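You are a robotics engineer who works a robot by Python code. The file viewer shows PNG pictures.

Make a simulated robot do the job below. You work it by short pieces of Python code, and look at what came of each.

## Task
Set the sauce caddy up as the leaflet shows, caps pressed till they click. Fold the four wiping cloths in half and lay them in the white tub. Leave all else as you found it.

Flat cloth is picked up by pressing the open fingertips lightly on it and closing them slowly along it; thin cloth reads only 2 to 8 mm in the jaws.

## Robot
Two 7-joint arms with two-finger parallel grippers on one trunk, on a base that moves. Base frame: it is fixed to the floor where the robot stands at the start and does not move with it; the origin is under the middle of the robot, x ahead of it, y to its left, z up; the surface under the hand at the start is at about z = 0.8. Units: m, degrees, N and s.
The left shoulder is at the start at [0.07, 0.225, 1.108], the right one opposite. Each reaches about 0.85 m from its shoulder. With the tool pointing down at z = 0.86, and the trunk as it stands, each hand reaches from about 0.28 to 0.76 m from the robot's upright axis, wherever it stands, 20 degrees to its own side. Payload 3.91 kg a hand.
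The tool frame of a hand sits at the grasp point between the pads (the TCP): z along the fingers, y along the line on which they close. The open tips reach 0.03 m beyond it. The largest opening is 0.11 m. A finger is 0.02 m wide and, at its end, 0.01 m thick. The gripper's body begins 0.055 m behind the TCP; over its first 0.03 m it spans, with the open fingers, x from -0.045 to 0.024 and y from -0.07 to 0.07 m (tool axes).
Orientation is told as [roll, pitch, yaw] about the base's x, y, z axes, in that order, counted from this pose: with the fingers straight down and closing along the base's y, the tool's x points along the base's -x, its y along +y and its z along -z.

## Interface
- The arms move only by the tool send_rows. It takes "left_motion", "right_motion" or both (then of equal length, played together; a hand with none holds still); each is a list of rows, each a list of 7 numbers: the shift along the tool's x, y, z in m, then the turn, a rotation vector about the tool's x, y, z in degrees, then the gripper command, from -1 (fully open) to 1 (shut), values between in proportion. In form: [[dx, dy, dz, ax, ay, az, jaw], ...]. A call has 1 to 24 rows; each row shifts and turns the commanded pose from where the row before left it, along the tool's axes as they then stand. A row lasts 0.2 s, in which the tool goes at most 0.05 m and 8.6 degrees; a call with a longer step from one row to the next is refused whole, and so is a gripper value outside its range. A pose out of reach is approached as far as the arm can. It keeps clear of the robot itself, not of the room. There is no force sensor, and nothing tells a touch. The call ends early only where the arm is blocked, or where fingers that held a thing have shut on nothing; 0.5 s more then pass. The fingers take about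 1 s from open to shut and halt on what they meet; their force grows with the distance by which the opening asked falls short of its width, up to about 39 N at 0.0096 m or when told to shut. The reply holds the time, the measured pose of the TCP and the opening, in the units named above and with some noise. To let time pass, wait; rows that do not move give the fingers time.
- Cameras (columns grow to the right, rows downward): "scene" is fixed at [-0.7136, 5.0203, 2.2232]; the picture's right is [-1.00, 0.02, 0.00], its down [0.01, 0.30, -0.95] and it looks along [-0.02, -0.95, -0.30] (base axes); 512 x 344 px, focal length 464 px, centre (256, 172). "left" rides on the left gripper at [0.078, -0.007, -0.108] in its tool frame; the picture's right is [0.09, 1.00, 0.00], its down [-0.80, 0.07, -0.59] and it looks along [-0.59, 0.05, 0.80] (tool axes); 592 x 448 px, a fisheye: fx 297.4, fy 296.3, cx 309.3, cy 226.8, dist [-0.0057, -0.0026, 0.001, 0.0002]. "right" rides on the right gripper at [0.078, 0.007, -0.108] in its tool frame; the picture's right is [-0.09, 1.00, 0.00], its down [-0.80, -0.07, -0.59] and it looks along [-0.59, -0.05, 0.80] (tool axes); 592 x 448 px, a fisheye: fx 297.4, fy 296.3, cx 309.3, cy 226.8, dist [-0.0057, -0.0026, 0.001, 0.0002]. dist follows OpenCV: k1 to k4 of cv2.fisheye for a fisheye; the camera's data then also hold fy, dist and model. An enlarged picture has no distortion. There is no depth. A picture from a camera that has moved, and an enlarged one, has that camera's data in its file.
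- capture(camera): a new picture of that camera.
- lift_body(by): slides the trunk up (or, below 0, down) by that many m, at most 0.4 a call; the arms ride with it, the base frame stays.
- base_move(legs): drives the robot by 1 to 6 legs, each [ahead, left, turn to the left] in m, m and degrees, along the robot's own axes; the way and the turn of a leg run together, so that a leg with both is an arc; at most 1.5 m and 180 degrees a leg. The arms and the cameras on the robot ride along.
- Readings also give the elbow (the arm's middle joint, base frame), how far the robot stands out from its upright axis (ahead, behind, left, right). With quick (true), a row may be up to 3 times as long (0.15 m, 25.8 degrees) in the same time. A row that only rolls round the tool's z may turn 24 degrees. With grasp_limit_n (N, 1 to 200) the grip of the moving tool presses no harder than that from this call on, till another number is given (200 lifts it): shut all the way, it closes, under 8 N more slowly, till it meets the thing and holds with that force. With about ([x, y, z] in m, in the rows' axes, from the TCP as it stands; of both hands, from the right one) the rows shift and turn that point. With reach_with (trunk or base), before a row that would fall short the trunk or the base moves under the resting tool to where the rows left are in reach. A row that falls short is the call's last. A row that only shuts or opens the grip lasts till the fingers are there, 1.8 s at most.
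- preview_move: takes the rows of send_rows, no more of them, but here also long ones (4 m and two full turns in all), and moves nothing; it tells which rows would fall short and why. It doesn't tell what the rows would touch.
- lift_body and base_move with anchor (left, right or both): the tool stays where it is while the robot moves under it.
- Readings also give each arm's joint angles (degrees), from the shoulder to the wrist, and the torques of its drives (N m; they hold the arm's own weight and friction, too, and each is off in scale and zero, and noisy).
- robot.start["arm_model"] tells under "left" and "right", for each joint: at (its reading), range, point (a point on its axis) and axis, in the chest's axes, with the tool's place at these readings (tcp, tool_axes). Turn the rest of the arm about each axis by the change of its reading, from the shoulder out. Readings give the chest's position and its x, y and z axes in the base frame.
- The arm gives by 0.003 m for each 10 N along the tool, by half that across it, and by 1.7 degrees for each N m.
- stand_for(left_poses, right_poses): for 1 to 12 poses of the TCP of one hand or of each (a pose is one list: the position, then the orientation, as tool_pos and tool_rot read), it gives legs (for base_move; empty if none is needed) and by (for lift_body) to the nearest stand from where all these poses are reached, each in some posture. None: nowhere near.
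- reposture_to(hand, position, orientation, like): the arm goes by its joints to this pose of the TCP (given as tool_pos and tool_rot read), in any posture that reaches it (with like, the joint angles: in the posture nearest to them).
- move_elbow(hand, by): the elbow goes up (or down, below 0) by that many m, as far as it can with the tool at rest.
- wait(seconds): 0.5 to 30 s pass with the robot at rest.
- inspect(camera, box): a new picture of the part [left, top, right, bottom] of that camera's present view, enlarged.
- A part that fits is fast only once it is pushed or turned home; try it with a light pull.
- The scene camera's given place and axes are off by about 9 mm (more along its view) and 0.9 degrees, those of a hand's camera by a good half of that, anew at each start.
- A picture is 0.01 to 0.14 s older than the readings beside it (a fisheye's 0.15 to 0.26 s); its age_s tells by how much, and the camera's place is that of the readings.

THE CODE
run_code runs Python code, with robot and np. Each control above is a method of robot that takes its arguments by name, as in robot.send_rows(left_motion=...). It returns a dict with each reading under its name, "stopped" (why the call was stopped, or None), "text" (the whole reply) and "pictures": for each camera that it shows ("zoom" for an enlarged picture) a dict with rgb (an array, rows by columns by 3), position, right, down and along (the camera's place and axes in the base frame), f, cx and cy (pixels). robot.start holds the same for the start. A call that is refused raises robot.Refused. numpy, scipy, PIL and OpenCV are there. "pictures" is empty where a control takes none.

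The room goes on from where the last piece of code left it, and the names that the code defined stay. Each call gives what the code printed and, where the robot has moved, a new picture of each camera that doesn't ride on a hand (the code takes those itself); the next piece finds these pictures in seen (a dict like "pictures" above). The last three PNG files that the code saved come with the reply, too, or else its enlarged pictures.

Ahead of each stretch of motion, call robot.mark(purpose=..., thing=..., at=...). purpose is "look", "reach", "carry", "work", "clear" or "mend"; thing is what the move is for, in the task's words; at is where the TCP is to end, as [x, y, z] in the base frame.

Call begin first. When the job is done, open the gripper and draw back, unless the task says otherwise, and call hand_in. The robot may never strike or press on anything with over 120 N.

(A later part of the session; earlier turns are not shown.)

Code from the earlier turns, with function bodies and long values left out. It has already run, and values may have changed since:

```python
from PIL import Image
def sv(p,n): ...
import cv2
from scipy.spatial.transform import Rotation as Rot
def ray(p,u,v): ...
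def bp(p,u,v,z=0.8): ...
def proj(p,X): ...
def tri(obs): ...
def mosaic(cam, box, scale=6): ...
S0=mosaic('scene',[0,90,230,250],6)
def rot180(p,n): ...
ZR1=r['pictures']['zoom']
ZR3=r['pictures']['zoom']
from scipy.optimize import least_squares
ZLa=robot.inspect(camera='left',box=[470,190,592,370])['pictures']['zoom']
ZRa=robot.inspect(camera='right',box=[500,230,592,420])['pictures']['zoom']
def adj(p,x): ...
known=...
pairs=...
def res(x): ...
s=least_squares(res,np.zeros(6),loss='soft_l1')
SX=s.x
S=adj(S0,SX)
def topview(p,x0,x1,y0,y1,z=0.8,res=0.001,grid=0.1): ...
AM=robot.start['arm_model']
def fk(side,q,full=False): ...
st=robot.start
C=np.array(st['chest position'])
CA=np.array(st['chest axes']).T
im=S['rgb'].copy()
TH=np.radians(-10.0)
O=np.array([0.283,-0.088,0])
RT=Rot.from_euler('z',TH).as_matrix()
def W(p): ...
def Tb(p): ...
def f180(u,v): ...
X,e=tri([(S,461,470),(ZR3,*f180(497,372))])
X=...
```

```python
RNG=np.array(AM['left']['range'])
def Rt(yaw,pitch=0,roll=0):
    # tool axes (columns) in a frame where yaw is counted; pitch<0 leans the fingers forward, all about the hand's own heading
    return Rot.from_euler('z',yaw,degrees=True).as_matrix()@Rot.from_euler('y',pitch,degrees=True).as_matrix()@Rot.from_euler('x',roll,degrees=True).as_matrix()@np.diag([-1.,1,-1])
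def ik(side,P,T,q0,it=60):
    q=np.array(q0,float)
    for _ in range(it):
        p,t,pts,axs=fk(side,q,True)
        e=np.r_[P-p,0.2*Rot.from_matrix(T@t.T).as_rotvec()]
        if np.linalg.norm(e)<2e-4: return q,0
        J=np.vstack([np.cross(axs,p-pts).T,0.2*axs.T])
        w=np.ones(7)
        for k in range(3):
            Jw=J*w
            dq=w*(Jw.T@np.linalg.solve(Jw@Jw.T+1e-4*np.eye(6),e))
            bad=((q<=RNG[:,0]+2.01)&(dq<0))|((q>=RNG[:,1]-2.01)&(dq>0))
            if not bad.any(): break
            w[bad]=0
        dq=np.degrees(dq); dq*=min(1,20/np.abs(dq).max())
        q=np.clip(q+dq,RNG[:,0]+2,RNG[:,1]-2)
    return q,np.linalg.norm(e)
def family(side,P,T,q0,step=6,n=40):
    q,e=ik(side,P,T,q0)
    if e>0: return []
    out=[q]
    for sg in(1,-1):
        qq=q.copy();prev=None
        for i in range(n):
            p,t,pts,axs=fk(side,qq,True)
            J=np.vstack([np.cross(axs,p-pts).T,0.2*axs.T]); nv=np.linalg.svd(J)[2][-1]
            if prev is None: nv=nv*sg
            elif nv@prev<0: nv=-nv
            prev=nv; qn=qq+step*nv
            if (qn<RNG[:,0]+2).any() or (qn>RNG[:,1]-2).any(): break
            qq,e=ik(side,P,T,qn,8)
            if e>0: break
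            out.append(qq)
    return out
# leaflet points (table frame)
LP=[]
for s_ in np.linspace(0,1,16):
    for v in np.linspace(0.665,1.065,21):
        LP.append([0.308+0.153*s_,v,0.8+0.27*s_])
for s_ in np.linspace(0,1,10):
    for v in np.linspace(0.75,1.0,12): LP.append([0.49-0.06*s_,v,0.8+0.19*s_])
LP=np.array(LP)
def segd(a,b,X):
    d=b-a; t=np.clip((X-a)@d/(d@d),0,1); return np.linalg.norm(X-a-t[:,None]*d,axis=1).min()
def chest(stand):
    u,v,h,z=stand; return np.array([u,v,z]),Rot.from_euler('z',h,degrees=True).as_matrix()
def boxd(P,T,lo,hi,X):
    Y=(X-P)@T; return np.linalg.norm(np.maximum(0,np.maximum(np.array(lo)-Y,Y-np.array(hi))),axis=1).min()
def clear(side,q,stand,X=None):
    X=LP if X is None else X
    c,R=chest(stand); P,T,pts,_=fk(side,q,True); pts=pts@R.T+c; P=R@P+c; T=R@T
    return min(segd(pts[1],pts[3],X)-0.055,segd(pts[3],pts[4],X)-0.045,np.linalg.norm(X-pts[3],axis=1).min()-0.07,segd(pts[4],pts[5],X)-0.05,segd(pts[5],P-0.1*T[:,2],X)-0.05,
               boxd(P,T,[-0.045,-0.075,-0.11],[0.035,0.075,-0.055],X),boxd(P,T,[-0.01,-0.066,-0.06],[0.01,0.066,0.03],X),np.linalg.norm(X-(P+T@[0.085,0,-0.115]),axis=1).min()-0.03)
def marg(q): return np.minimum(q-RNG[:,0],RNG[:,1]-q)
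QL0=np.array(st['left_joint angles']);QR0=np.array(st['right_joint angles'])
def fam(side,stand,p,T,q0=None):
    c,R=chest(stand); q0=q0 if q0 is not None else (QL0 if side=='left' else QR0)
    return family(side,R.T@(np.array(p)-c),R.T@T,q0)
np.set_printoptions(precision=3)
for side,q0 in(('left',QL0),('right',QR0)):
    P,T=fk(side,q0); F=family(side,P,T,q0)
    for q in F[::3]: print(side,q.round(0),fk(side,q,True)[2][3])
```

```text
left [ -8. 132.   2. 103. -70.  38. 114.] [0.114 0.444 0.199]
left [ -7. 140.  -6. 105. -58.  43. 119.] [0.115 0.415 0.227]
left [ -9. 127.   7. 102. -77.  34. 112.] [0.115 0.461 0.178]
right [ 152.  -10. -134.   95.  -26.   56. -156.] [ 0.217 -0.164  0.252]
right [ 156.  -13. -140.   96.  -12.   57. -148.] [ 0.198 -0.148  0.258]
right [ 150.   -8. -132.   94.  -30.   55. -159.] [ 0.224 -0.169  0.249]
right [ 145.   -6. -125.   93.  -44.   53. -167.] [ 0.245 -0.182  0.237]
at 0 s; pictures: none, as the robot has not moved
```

```python
import time
rng=np.random.default_rng(0)
def allfam(side,stand,p,T,n=14):
    c,R=chest(stand); P=R.T@(np.array(p)-c); TT=R.T@T; out=[]
    for k in range(n):
        q0=(QL0 if side=='left' else QR0) if k==0 else rng.uniform(RNG[:,0],RNG[:,1])
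        q,e=ik(side,P,TT,q0,40)
        if e>0 or any(np.linalg.norm(q-o)<10 for o in out): continue
        out+=family(side,P,TT,q)
    return out
t0=time.time()
stand=(-0.06,0.9,40,1.28)
for nm,p in(('soy',(0.655,0.966,0.88)),('lid',(0.589,0.822,0.845)),('cad',(0.257,1.37,0.89))):
    F=allfam('right',stand,p,Rt(40))
    print(nm,len(F),time.time()-t0)
    for q in F[::4]: print('  ',q.round(0),(fk('right',q,True)[2][3]),round(clear('right',q,stand),3))
```

```text
soy 41 0.16542267799377441
   [  95.    7.  145.   53.   43.   35. -163.] [ 0.363 -0.276  0.012] 0.102
   [  90.    4.  133.   48.   56.   28. -151.] [ 0.364 -0.265 -0.011] 0.098
   [  85.    3.  119.   42.   66.   18. -140.] [ 0.363 -0.26  -0.035] 0.091
   [  80.    2.  104.   36.   74.    5. -130.] [ 0.36  -0.258 -0.057] 0.08
   [  75.    2.   89.   32.   78.   -9. -123.] [ 0.356 -0.258 -0.076] 0.069
   [  71.    2.   73.   29.   81.  -24. -116.] [ 0.351 -0.258 -0.092] 0.056
   [  66.    3.   56.   27.   82.  -40. -110.] [ 0.345 -0.257 -0.108] 0.041
   [  62.    3.   40.   28.   81.  -56. -104.] [ 0.337 -0.258 -0.127] 0.022
   [ 56.   5.  25.  31.  79. -71. -96.] [ 0.325 -0.261 -0.149] 0.001
   [ 50.   7.  13.  38.  72. -84. -86.] [ 0.308 -0.27  -0.174] -0.022
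   [ 44.  10.   7.  46.  59. -92. -71.] [ 0.287 -0.28  -0.198] -0.035
lid 72 0.34101057052612305
   [  14.    7.   38.   84.  -19. -100.  -19.] [ 0.154 -0.276 -0.283] -0.037
   [  16.    7.   42.   82.  -38. -100.   -5.] [ 0.165 -0.276 -0.28 ] -0.043
   [  20.    7.   47.   78.  -56. -102.    9.] [ 0.18  -0.279 -0.274] -0.04
   [  24.    8.   51.   73.  -73. -104.   23.] [ 0.198 -0.285 -0.264] -0.041
   [ 13.   8.  34.  84.  -5. -99. -30.] [ 0.148 -0.279 -0.285] -0.04
   [  12.   10.   28.   84.   14. -100.  -43.] [ 0.146 -0.286 -0.284] -0.039
   [  13.   12.   23.   82.   33. -100.  -57.] [ 0.148 -0.296 -0.281] -0.04
   [  14.   14.   18.   79.   51. -101.  -71.] [ 0.156 -0.307 -0.276] -0.043
   [  17.   17.   12.   74.   68. -103.  -85.] [ 0.168 -0.321 -0.267] -0.042
   [ 101.   60. -145.   80.  -46.   13.  112.] [ 0.226 -0.482  0.016] 0.051
   [  91.   65. -127.   78.  -55.    7.  106.] [ 0.21  -0.492 -0.009] 0.051
   [  79.   67. -109.   77.  -61.    2.  101.] [ 0.197 -0.496 -0.032] 0.051
   [ 66.  68. -91.  75. -66.  -3.  97.] [ 0.187 -0.498 -0.053] 0.051
   [ 54.  67. -72.  74. -71.  -8.  93.] [ 0.179 -0.496 -0.075] 0.049
   [ 42.  65. -54.  72. -76. -15.  89.] [ 0.171 -0.491 -0.099] 0.036
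   [ 32.  60. -36.  70. -81. -24.  85.] [ 0.164 -0.482 -0.127] 0.018
   [  80.   -3.  111.   75.   67.   -4. -163.] [ 0.361 -0.229 -0.058] 0.049
   [  71.   -6.   96.   72.   76.  -15. -155.] [ 0.349 -0.218 -0.101] 0.029
cad 0 0.5120320320129395
at 0 s; pictures: none, as the robot has not moved
```

```python
RNG0=RNG.copy()
def best(side,stand,p,seed,tilt=None):
    global RNG
    RNG=RNG0.copy(); RNG[6]=[-720,720]
    c,R=chest(stand); F=family(side,R.T@(np.array(p)-c),R.T@(Rt(stand[2]) if tilt is None else tilt),seed,step=10,n=20)
    RNG=RNG0
    b=(-1,None,None)
    for q in F:
        m=marg(q)[:6].copy(); m[3]-=15; cl=clear(side,q,stand)
        sc=min(m.min()/20,cl/0.05)
        if sc>b[0]: b=(sc,q,cl)
    return b
def colu(stand):
    c,R=chest(stand); return max((c+R@np.array([x,y,0]))[0] for x in(-0.055,-0.19) for y in(-0.075,0.075))
tg=dict(soy=(0.655,0.966,0.885),ses=(0.645,1.055,0.875),lid=(0.589,0.822,0.845),hsoy=(0.257,1.37,0.895),hses=(0.193,1.315,0.885),hjar=(0.198,1.167,0.92))
seedR=np.array([110,35,-120,70,-30,30,140.])
out=[];t0=time.time()
for h in(0,15,30,45,60):
  for v in(0.9,1.0,1.1,1.2):
    for z in(1.16,1.22,1.28):
        u=-0.04-colu((0,0,h,0)); stand=(u,v,h,z)
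        sc=[best('right',stand,p,seedR)[0] for p in tg.values()]
        out.append((min(sc),stand,np.round(sc,2)))
out.sort(key=lambda a:-a[0])
for o in out[:14]: print(np.round(o[1],3),o[2])
print(time.time()-t0)
```

```text
[-0.077  0.9   60.     1.28 ] [1.08 1.15 0.8  1.05 1.17 0.67]
[-0.077  0.9   60.     1.22 ] [0.67 0.88 0.8  1.01 1.14 0.43]
[-0.054  1.    45.     1.28 ] [1.07 1.14 0.96 0.98 1.02 0.3 ]
[-0.077  0.9   60.     1.16 ] [0.26 0.56 0.8  0.93 1.06 0.29]
[-0.054  1.    45.     1.22 ] [0.78 0.84 0.95 1.   1.12 0.02]
[-0.03  1.1  30.    1.28] [ 1.15  1.08  0.87  0.78  0.86 -0.13]
[-0.054  1.    45.     1.16 ] [ 0.49  0.64  0.95  0.99  1.12 -0.15]
[-0.077  1.    60.     1.28 ] [ 1.04  1.15  0.8   1.17  1.22 -0.21]
[-0.03  1.1  30.    1.22] [ 0.81  0.93  0.86  0.78  0.83 -0.45]
[-0.006  1.2   15.     1.28 ] [ 1.06  1.12  0.7   0.68  0.74 -0.54]
[-0.077  1.    60.     1.22 ] [ 0.38  0.71  0.8   1.03  1.   -0.55]
[-0.054  1.1   45.     1.28 ] [ 1.06  1.14  0.95  1.13  0.9  -0.56]
[0.015 0.9   0.    1.16 ] [-1.   -1.    0.64 -1.   -1.   -1.  ]
[0.015 0.9   0.    1.22 ] [-1.   -1.    0.64 -1.   -1.   -1.  ]
4.702210903167725
at 0 s; pictures: none, as the robot has not moved
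```

```python
out=[]
for h in(40,50,60):
  for v in(0.85,0.9,0.95):
    for z in(1.25,1.3,1.35):
      for gap in(0.045,0.08):
        u=-gap-colu((0,0,h,0)); stand=(u,v,h,z)
        sc=[best('right',stand,p,seedR)[0] for p in tg.values()]
        out.append((min(sc),stand,np.round(sc,2)))
out.sort(key=lambda a:-a[0])
for o in out[:14]: print(np.round(o[1],3),o[2])
stand=(-0.07,0.88,50,1.3)
for k,p in tg.items():
    b=best('right',stand,p,seedR); print(k,round(b[0],2),None if b[1] is None else (b[1].round(0),round(b[2],3)))
seedL=np.array([30,90,30,100,-40,30,114.])
for k,p in dict(org=(0.1,1.32,0.885),horg=(0.258,1.313,0.895),rcap=(0.082,1.418,0.83),ycap=(0.142,1.526,0.83),csoy=(0.257,1.37,0.93),jar=(0.069,0.963,0.88),card=(0.2,0.82,0.9),hjar=(0.198,1.167,0.92)).items():
    F=allfam('left',stand,p,Rt(50),30)
    F.sort(key=lambda q:-marg(q)[:6].min())
    print(k,len(F),[q.round(0) for q in F[:1]])
    b=best('left',stand,p,seedL); print('   ',round(b[0],2),None if b[1] is None else (b[1].round(0),round(b[2],3)))
```

```text
[-0.082  0.9   60.     1.35 ] [1.49 1.14 0.8  1.05 1.21 1.08]
[-0.067  0.95  50.     1.35 ] [1.41 1.2  0.9  0.79 1.07 0.99]
[-0.082  0.9   60.     1.3  ] [1.25 1.24 0.8  1.05 1.24 0.78]
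[-0.102  0.95  50.     1.3  ] [1.21 0.81 0.9  0.97 1.17 0.75]
[-0.117  0.9   60.     1.3  ] [1.19 0.74 0.8  1.09 1.16 0.85]
[-0.117  0.95  60.     1.35 ] [1.14 0.8  0.8  1.25 1.29 0.73]
[-0.067  0.95  50.     1.3  ] [1.21 1.15 0.9  0.91 1.1  0.68]
[-0.082  0.95  60.     1.35 ] [1.57 1.49 0.81 1.27 1.23 0.67]
[-0.117  0.9   60.     1.25 ] [0.89 0.92 0.8  0.95 1.14 0.61]
[-0.082  0.85  60.     1.25 ] [0.93 0.98 0.8  0.57 1.06 1.01]
[-0.082  0.9   60.     1.25 ] [0.9  0.93 0.8  1.07 1.08 0.54]
[-0.102  0.95  50.     1.25 ] [0.92 0.99 0.9  1.02 1.19 0.51]
[-0.067  0.95  50.     1.25 ] [0.94 1.01 0.9  0.96 1.09 0.44]
[-0.117  0.95  60.     1.3  ] [1.27 1.16 0.8  1.14 1.18 0.42]
soy 1.14 (array([  87.,   49., -124.,   51.,  -59.,   20.,   99.]), np.float64(0.115))
ses 0.79 (array([  82.,   31., -128.,   33.,  -58.,   29.,  103.]), np.float64(0.087))
lid 0.9 (array([ 48.,  78., -76.,  77., -61.,  -2.,  87.]), np.float64(0.045))
hsoy -1 None
hses 0.55 (array([  78.,  -12., -105.,   46.,  -73.,   -0.,  150.]), np.float64(0.184))
hjar 1.18 (array([  99.,   10., -123.,  102.,  -57.,    3.,  180.]), np.float64(0.113))
org 47 [array([  90.,   33., -120.,   97.,  -60.,   -3.,  153.])]
    1.13 (array([  93.,   31., -124.,   98.,  -57.,   -1.,  155.]), np.float64(0.268))
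horg 54 [array([  90.,    2., -123.,   62.,  -60.,   15.,  154.])]
    -1 None
rcap 59 [array([  82.,   34., -119.,   75.,  -56.,    2.,  134.])]
    1.38 (array([  81.,   34., -118.,   75.,  -56.,    1.,  133.]), np.float64(0.348))
ycap 54 [array([ 46.,   8.,  -3.,  33., -36., -77.,  31.])]
    1.23 (array([ 41.,   2.,   2.,  42.,   0., -82.,  -3.]), np.float64(0.416))
code10:20: RuntimeWarning: divide by zero encountered in scalar divide
  dq=np.degrees(dq); dq*=min(1,20/np.abs(dq).max())
csoy 55 [array([  93.,    3., -125.,   55.,  -62.,   22.,  147.])]
    -1 None
jar 39 [array([  -6.,   15.,  -71.,  120.,   -1., -103.,   73.])]
    -1 None
card 14 [array([   4.,  -19.,  -85.,   84.,   10., -104.,   76.])]
    -1 None
hjar 25 [array([ 107.,   -3., -132.,   99.,  -45.,   11., -170.])]
    1.19 (array([  96.,    4., -120.,   97.,  -60.,    3.,  181.]), np.float64(0.113))
at 0 s; pictures: none, as the robot has not moved
```

```python
def rotm(rpy): return Rot.from_euler('xyz',rpy,degrees=True).as_matrix()@np.diag([-1.,1,-1])
def pose(r,side): return np.array(r[side+'_tool_pos']),rotm(r[side+'_tool_rot'])
r=robot.capture(camera='left'); print(r.keys())
ims=[]
FZ={}
for side,boxes in(('left',[[140,150,240,250],[390,165,490,265]]),('right',[[140,160,240,260],[385,145,485,245]])):
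    P,T=pose(st,side)
    for k,b in enumerate(boxes):
        z=robot.inspect(camera=side,box=b)['pictures']['zoom']; FZ[side,k]=z; im=z['rgb'].copy()
        if k==0: print(side,T.T@(z['position']-P),T.T@z['right'],T.T@z['down'],T.T@z['along'])
        sg=-1 if k==0 else 1
        for x in(-0.01,0.01):
            for y in(0.055,0.065):
                a,b_=proj(z,[P+T@[x,sg*y,0.03],P+T@[x,sg*y,0.0]]); cv2.circle(im,tuple(a.astype(int)),2,(255,0,0),-1); cv2.line(im,tuple(a.astype(int)),tuple(b_.astype(int)),(0,255,0),1)
        ims.append(im)
Image.fromarray(np.vstack([np.hstack(ims[:2]),np.hstack(ims[2:])])).save('t.png')
```

```text
dict_keys(['stopped', 'text', 'taken', 'pictures'])
left [ 0.078 -0.006 -0.108] [ 0.088  0.996 -0.   ] [-0.801  0.071 -0.595] [-0.593  0.053  0.804]
right [ 0.077  0.007 -0.108] [-0.088  0.996 -0.001] [-0.801 -0.071 -0.594] [-0.592 -0.052  0.804]
at 0 s; pictures: t.png
```

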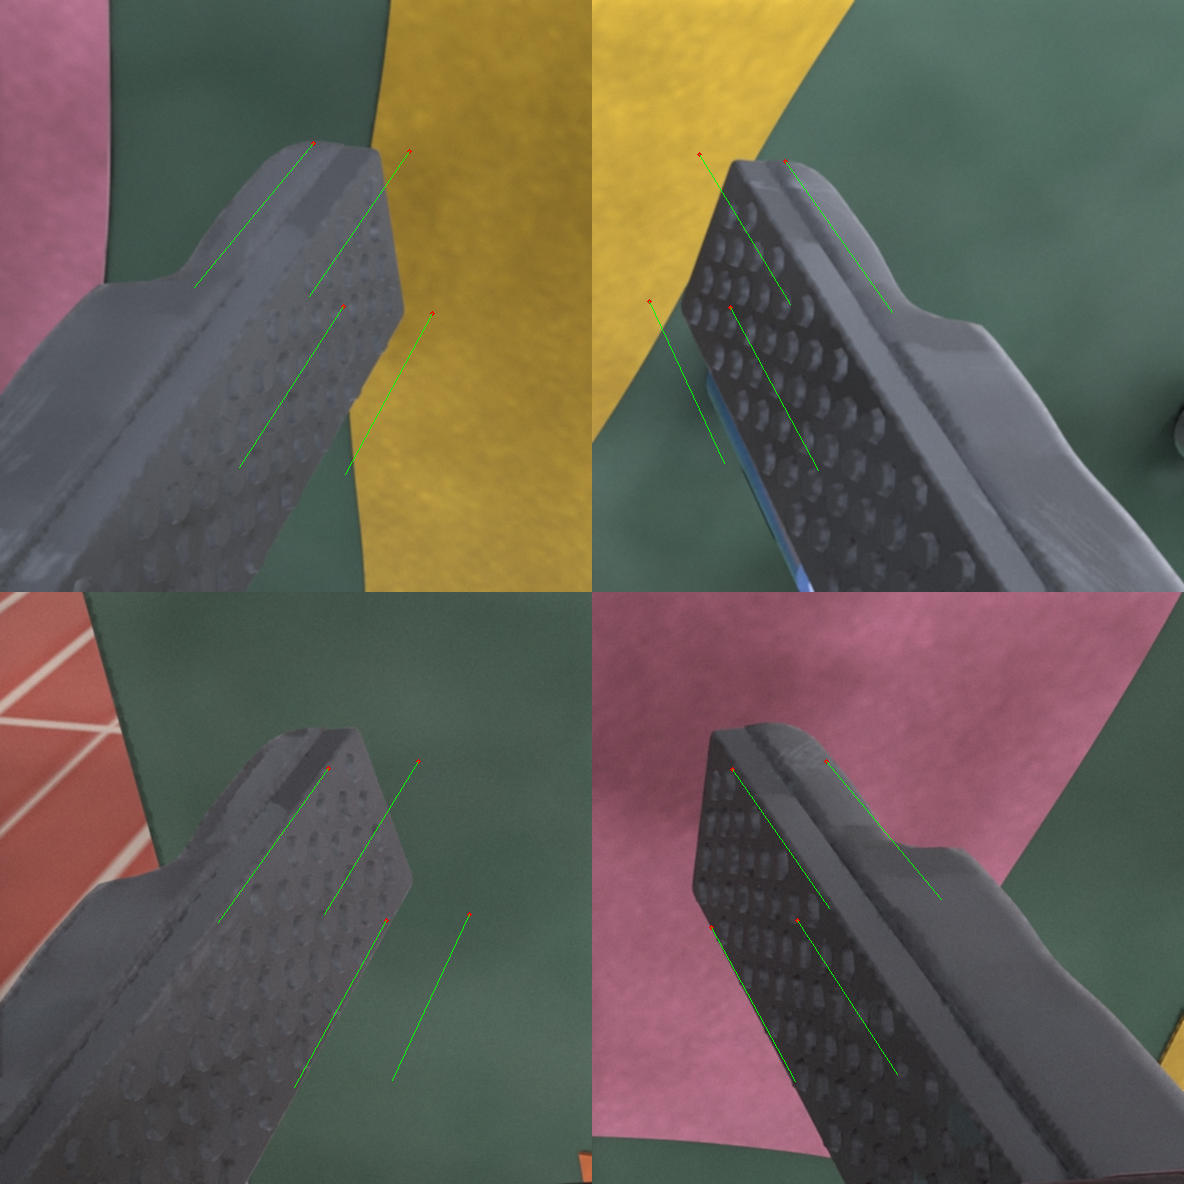

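```python
FT={'left':[(0,(379,150),(0.01,-0.055,0.03)),(0,(404,311),(-0.01,-0.055,0.03)),(1,(142,161),(0.01,0.055,0.03)),(1,(90,308),(-0.01,0.055,0.03))],
    'right':[(0,(358,137),(0.01,-0.055,0.03)),(0,(412,290),(-0.01,-0.055,0.03)),(1,(119,141),(0.01,0.055,0.03)),(1,(100,296),(-0.01,0.055,0.03))]}
cur=dict(st); VIEWS=[]; STEP=[0]
def upd(r,show=True):
    for k,v in r.items():
        if k not in('pictures',): cur[k]=v
    STEP[0]+=1
    if r.get('stopped'): print('STOPPED',r['stopped'],'\n',r['text'])
    if show: status()
    return r
def standnow():
    x,y,h=cur['robot x, y, heading']; p=Tb([x,y,0]); return (p[0],p[1],h-np.degrees(TH),cur['chest position'][2])
def status():
    print('t=%.1f stand'%cur['clock'],np.round(standnow(),3))
    for s in('left','right'):
        print(' ',s,np.round(Tb(cur[s+'_tool_pos']),4).tolist(),(np.array(cur[s+'_tool_rot'])+[0,0,10]).round(1).tolist(),'w',cur[s+'_grip_width'],'q',np.round(cur[s+'_joint angles']).astype(int).tolist())
def toT(p):
    q=dict(p); q['position']=Tb(p['position'])
    for k in('right','down','along'): q[k]=RT.T@np.array(p[k])
    return q
def tpose(side):
    P,T=pose(cur,side); return Tb(P),RT.T@T
def cap(side):
    p=toT(robot.capture(camera=side)['pictures'][side]); p['side']=side; p['step']=STEP[0]; p['tool']=tpose(side); return p
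def zoom(side,box):
    p=toT(robot.inspect(camera=side,box=[int(round(b)) for b in box])['pictures']['zoom']); p['side']=side; p['step']=STEP[0]; p['tool']=tpose(side); return p
def look(side,X,half=50,base=None):
    base=base or cap(side); u,v=proj(base,X)[0]
    if not(5<u<587 and 5<v<443): return None
    u=np.clip(u,half,592-half); v=np.clip(v,half,448-half)
    return zoom(side,[u-half,v-half,u+half,v+half])
def leg(u,v,h):
    u0,v0,h0,_=standnow(); d=Rot.from_euler('z',-h0,degrees=True).apply([u-u0,v-v0,0])[:2]
    a=np.radians(h-h0)
    if abs(a)>1e-4:
        M=np.array([[np.sin(a),np.cos(a)-1],[1-np.cos(a),np.sin(a)]])/a; d=np.linalg.solve(M,d)
    return [float(d[0]),float(d[1]),float(h-h0)]
def sheet(ps,n,cols=2,scale=1):
    ims=[(p['rgb'] if isinstance(p,dict) else p) for p in ps if p is not None]
    H=max(i.shape[0] for i in ims);Wd=max(i.shape[1] for i in ims)
    rows=(len(ims)+cols-1)//cols; o=np.zeros((rows*H,cols*Wd,3),np.uint8)
    for k,i in enumerate(ims): o[k//cols*H:k//cols*H+i.shape[0],k%cols*Wd:k%cols*Wd+i.shape[1]]=i
    if scale!=1: o=cv2.resize(o,None,fx=scale,fy=scale,interpolation=cv2.INTER_AREA)
    Image.fromarray(o).save(n)
V0={s:cap(s) for s in('left','right')}
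FZT={k:dict(toT(v),side=k[0],step=0,tool=tpose(k[0])) for k,v in FZ.items()}
ZLaT=dict(toT(ZLa),side='left',step=0,tool=tpose('left'))
status()
robot.mark(purpose='reach',thing='table number card and sauce bottles by the caddy',at=W([0.14,1.07,1.0]).tolist())
l=leg(-0.31,0.56,4); print(l)
upd(robot.base_move(legs=[l]))
V1={s:cap(s) for s in('left','right')}
sheet([V1['left'],V1['right']],'t.png')
```

```text
t=0.0 stand [-0.293  0.042  9.9    1.108]
  left [0.0377, 0.5544, 0.9897] [-0.1, 0.1, 10.0] w 0.1099 q [-8, 132, 2, 103, -70, 38, 114]
  right [0.1261, 0.1817, 0.9992] [-0.1, 0.0, 9.9] w 0.1099 q [152, -10, -134, 95, -26, 56, -156]
[0.045851147734608674, 0.5168218964337079, -5.9]
t=4.0 stand [-0.315  0.561  4.2    1.108]
  left [0.0684, 1.0422, 0.9892] [-0.2, 0.2, 4.3] w 0.1099 q [-8, 132, 2, 103, -70, 38, 114]
  right [0.1187, 0.6625, 0.9988] [-0.2, 0.1, 4.2] w 0.1099 q [152, -10, -134, 95, -26, 56, -156]
at 4 s; pictures: scene, t.png
```

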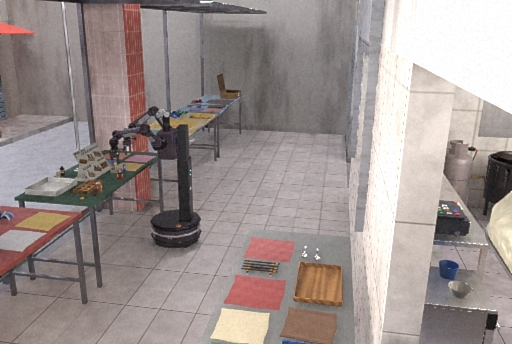

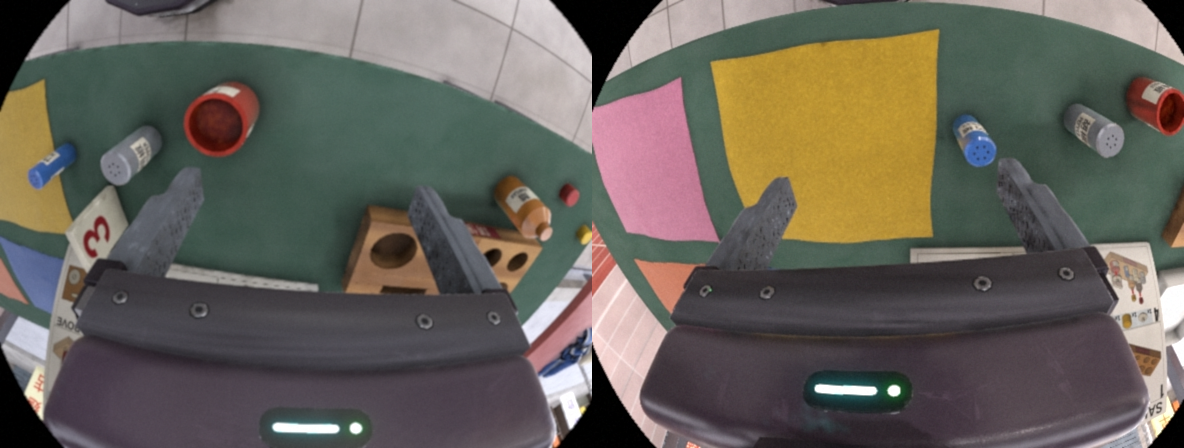

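```python
OB=dict(blue=(0.129,0.74,0.85),pep=(0.1135,0.865,0.85),jar=(0.069,0.963,0.84),card=(0.21,0.82,0.85),org=(0.1,1.32,0.86),hjar=(0.198,1.167,0.84),rcap=(0.082,1.418,0.81),ycap=(0.142,1.526,0.81))
Z={}
def looks(tag,side,names,half=50):
    b=cap(side); out=[]
    for n in names:
        z=look(side,OB[n],half,b)
        if z is not None: Z[tag,side[0],n]=z; out.append(z)
    return out
a=looks(1,'left',['blue','pep','jar','card','org','hjar'])
b=looks(1,'right',['blue','pep','jar'])
sheet(a,'t.png',3,0.8); sheet(b,'t2.png',3,0.8)
Z[1,'r','leaf']=zoom('right',[490,240,592,400]); rot180(Z[1,'r','leaf'],'t3.png')
Z[1,'r','yel']=zoom('right',[100,10,370,280])
```

```text
at 4 s; pictures: t.png, t2.png, t3.png
```

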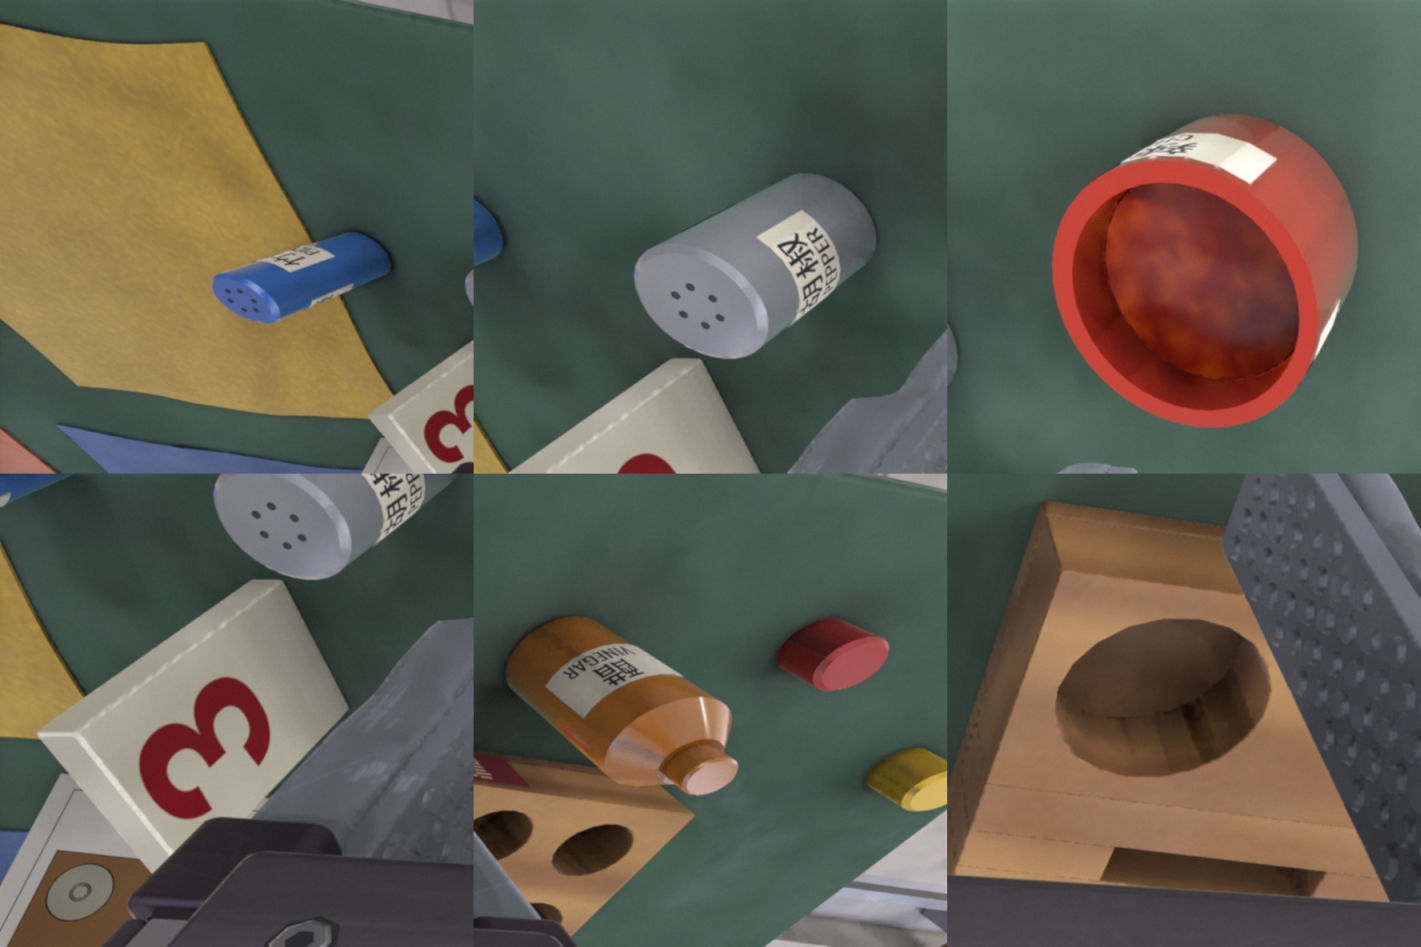

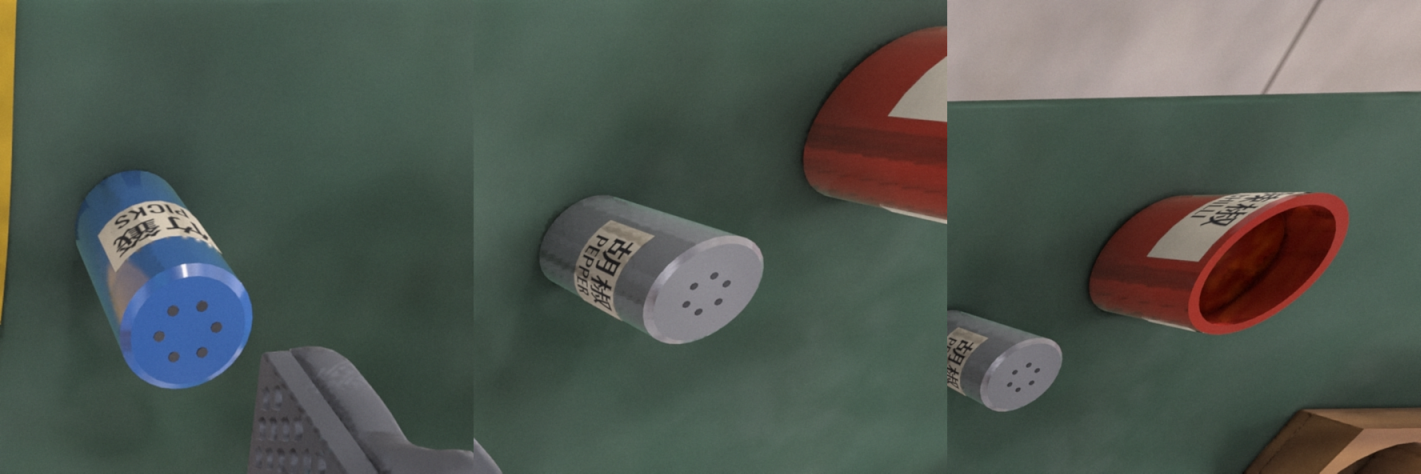

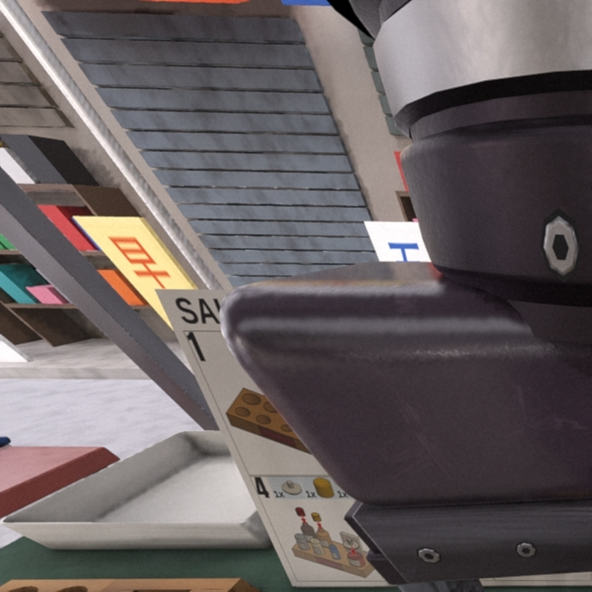

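```python
z1=zoom('right',[505,245,565,315]); z2=zoom('right',[525,300,585,380])
sheet([z1['rgb'][::-1,::-1],z2['rgb'][::-1,::-1]],'t3.png')
Z[1,'r','leaf4']=z1
robot.mark(purpose='reach',thing='table number card and vinegar bottle',at=W([0.14,0.87,1.0]).tolist())
upd(robot.base_move(legs=[leg(-0.31,0.80,0)]))
V2={s:cap(s) for s in('left','right')}
OB.update(hblue=(0.193,1.248,0.84),hses=(0.193,1.315,0.84),hpep=(0.193,1.375,0.84),horg=(0.258,1.313,0.84),hsoy=(0.257,1.37,0.84),slot=(0.265,1.204,0.84))
a=looks(2,'left',['jar','pep','org','hjar','hblue','hpep','rcap','ycap','card'])
b=looks(2,'right',['blue','pep','jar','card','hjar','org'])
sheet([V2['left'],V2['right']],'t.png'); sheet(a+b,'t2.png',4,0.6)
```

```text
t=6.3 stand [-0.307  0.792  0.1    1.108]
  left [0.1106, 1.2432, 0.9891] [-0.2, 0.1, -0.1] w 0.1099 q [-8, 132, 2, 103, -70, 38, 114]
  right [0.131, 0.8607, 0.9989] [-0.2, 0.1, -0.2] w 0.1099 q [152, -10, -134, 95, -26, 56, -156]
at 6 s; pictures: scene, t3.png, t.png, t2.png
```

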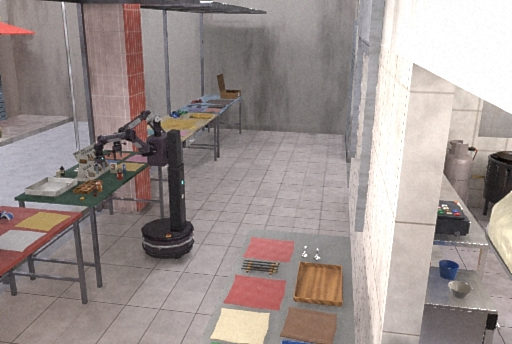

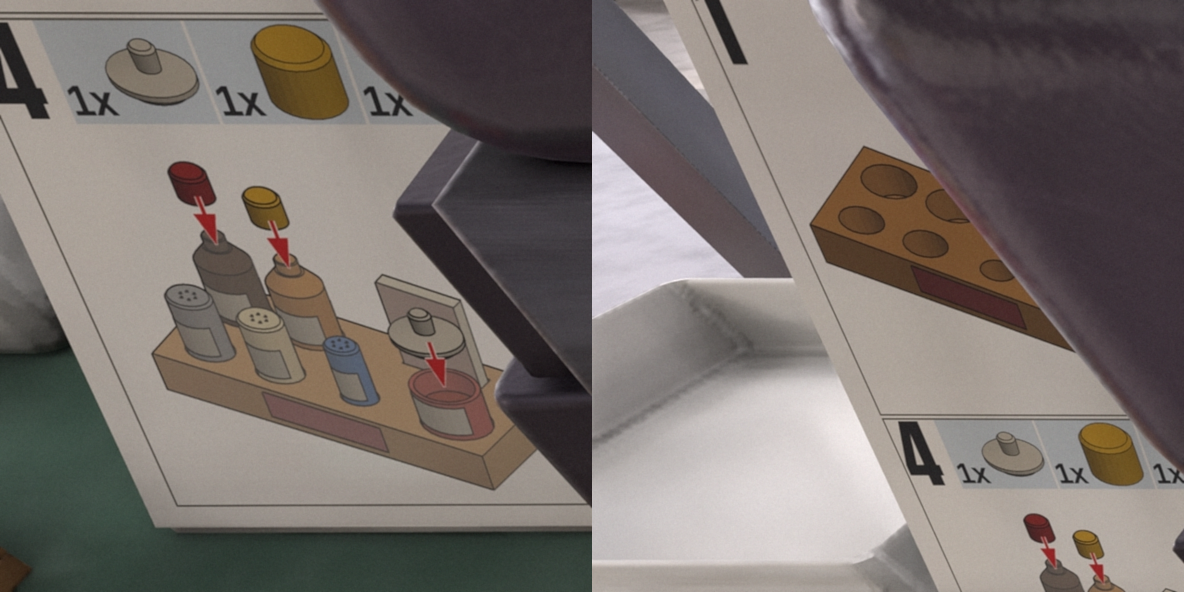

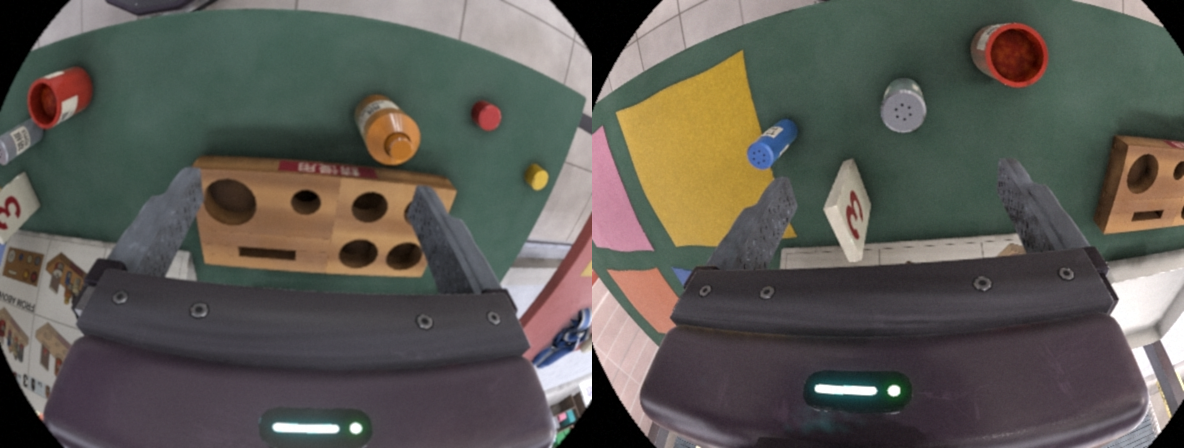

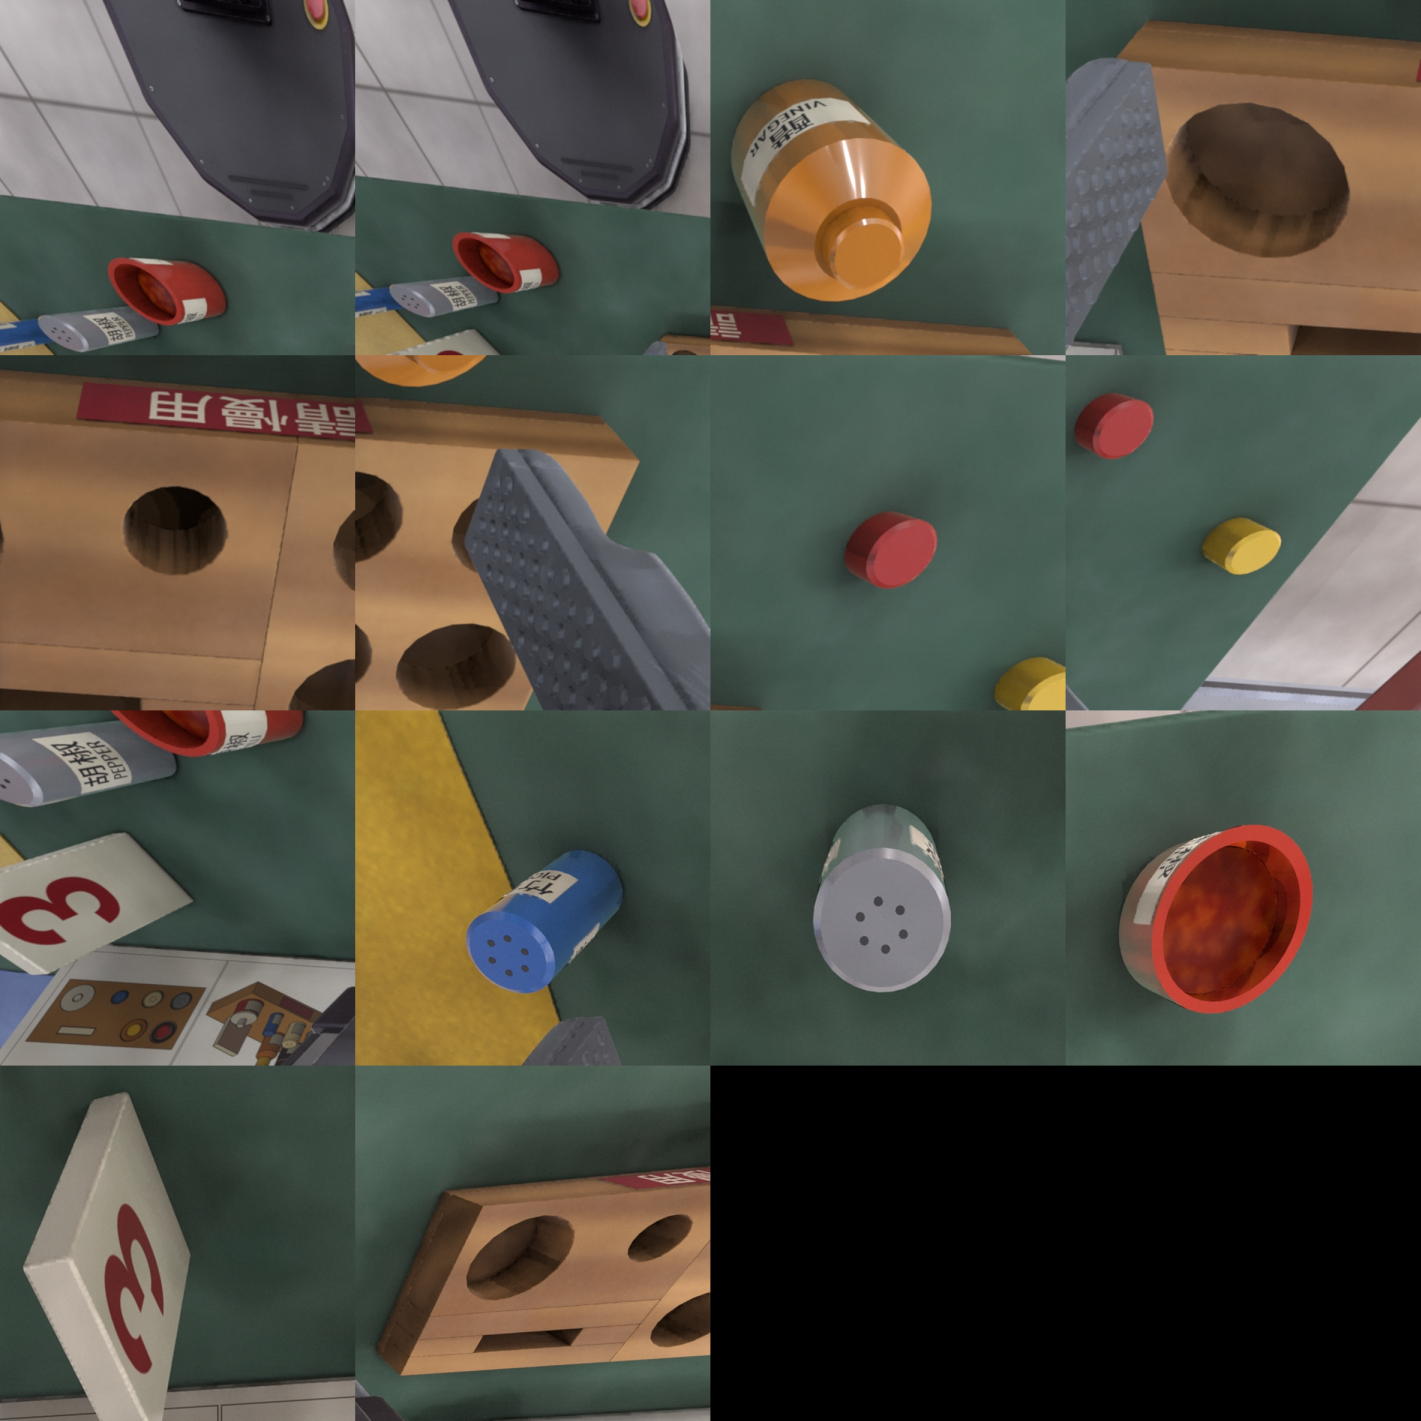

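```python
looks(2,'left',['horg','hsoy','hses','slot']); looks(2,'right',['slot'])
Z[2,'l','cad']=zoom('left',[190,100,460,300])
zl=zoom('left',[0,260,70,400]); rot180(zl,'t3.png')
CAL={'left':np.zeros(6),'right':np.zeros(6)}; DP={}
def cor(p,cal=None,dp=None):
    x=(CAL if cal is None else cal)[p['side']]
    A=np.stack([p['right'],p['down'],p['along']],1); q=dict(p)
    B=A@Rot.from_rotvec(x[:3]).as_matrix(); pos=p['position']+A@x[3:]
    if dp is not None:
        R=Rot.from_rotvec(dp[:3]).as_matrix(); c=p['tool'][0]; B=R@B; pos=c+R@(pos-c)+dp[3:]
    q['right'],q['down'],q['along']=B.T; q['position']=pos; return q
def rays(p,uv):
    uv=np.atleast_2d(uv).astype(float)
    if p.get('model')=='fisheye': return np.array([ray(p,*a) for a in uv])
    d=np.c_[(uv[:,0]-p['cx'])/p['f'],(uv[:,1]-p['cy'])/p.get('fy',p['f']),np.ones(len(uv))]@np.stack([p['right'],p['down'],p['along']])
    return d/np.linalg.norm(d,axis=1)[:,None]
def bps(p,uv,z):
    w=rays(p,uv); return p['position']+w*((z-p['position'][2])/w[:,2])[:,None]
def dots(p,c,R=45):
    g=cv2.GaussianBlur(p['rgb'].astype(np.float32).sum(2),(0,0),1.2)
    bh=cv2.morphologyEx(g,cv2.MORPH_BLACKHAT,cv2.getStructuringElement(2,(21,21)))
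    Y,X=np.mgrid[:g.shape[0],:g.shape[1]]; bh[np.hypot(X-c[0],Y-c[1])>R]=0
    n,lab,stt,ce=cv2.connectedComponentsWithStats((bh>0.45*bh.max()).astype(np.uint8))
    idx=np.argsort(-stt[1:,4])[:6]+1
    return ce[idx]
PT=[]  # (view,name,uv)
for key,nm,c,R in [((1,'l','blue'),'blue',(306,372),36),((1,'l','pep'),'pep',(280,383),48),((1,'r','blue'),'blue',(235,414),50),((1,'r','pep'),'pep',(291,367),42),((1,'r','jar'),'pep',(98,472),27),((2,'r','blue'),'blue',(256,409),42),((2,'r','pep'),'pep',(286,358),55)]:
    d=dots(Z[key],c,R); print(key,len(d),d.mean(0),np.linalg.norm(d-d.mean(0),axis=1).round(0)); PT.append((Z[key],nm,d.mean(0)))
d=dots(ZLaT,(163,216),25); print(d.mean(0),len(d)); PT.append((ZLaT,'pep',d.mean(0)))
for nm in('blue','pep'): print(nm,tri([(p,*uv) for p,n,uv in PT if n==nm]))
sheet([Z[2,'l','horg'],Z[2,'l','slot'],Z[2,'r','slot'],Z[2,'r','hjar']],'t.png')
sheet([Z[2,'r','card'],Z[1,'l','card'],Z[2,'l','card'],Z[2,'l','cad']],'t2.png')
```

```text
(1, 'l', 'blue') 6 [302.031 375.411] [21. 12. 15. 14. 12. 21.]
(1, 'l', 'pep') 6 [279.898 382.669] [31. 26. 21. 21. 31. 25.]
(1, 'r', 'blue') 6 [233.935 414.103] [36. 32. 36. 31. 36. 36.]
(1, 'r', 'pep') 6 [290.473 367.084] [25. 18. 28. 18. 28. 25.]
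(1, 'r', 'jar') 6 [ 94.712 471.352] [12. 17. 12. 19. 17. 19.]
(2, 'r', 'blue') 6 [254.654 408.708] [29. 28. 28. 35. 35. 28.]
(2, 'r', 'pep') 6 [285.482 357.95 ] [39. 41. 39. 39. 39. 40.]
[165.025 217.889] 6
blue (array([0.135, 0.73 , 0.877]), [0.0017976662257804489, 0.0010204798784455454, 0.0013649910146386363])
pep (array([0.113, 0.864, 0.879]), [0.0016943404268574694, 0.0016830836087447171, 0.0017493837314258415, 0.0010187958614925681, 0.002923135467696993])
at 6 s; pictures: t3.png, t.png, t2.png
```

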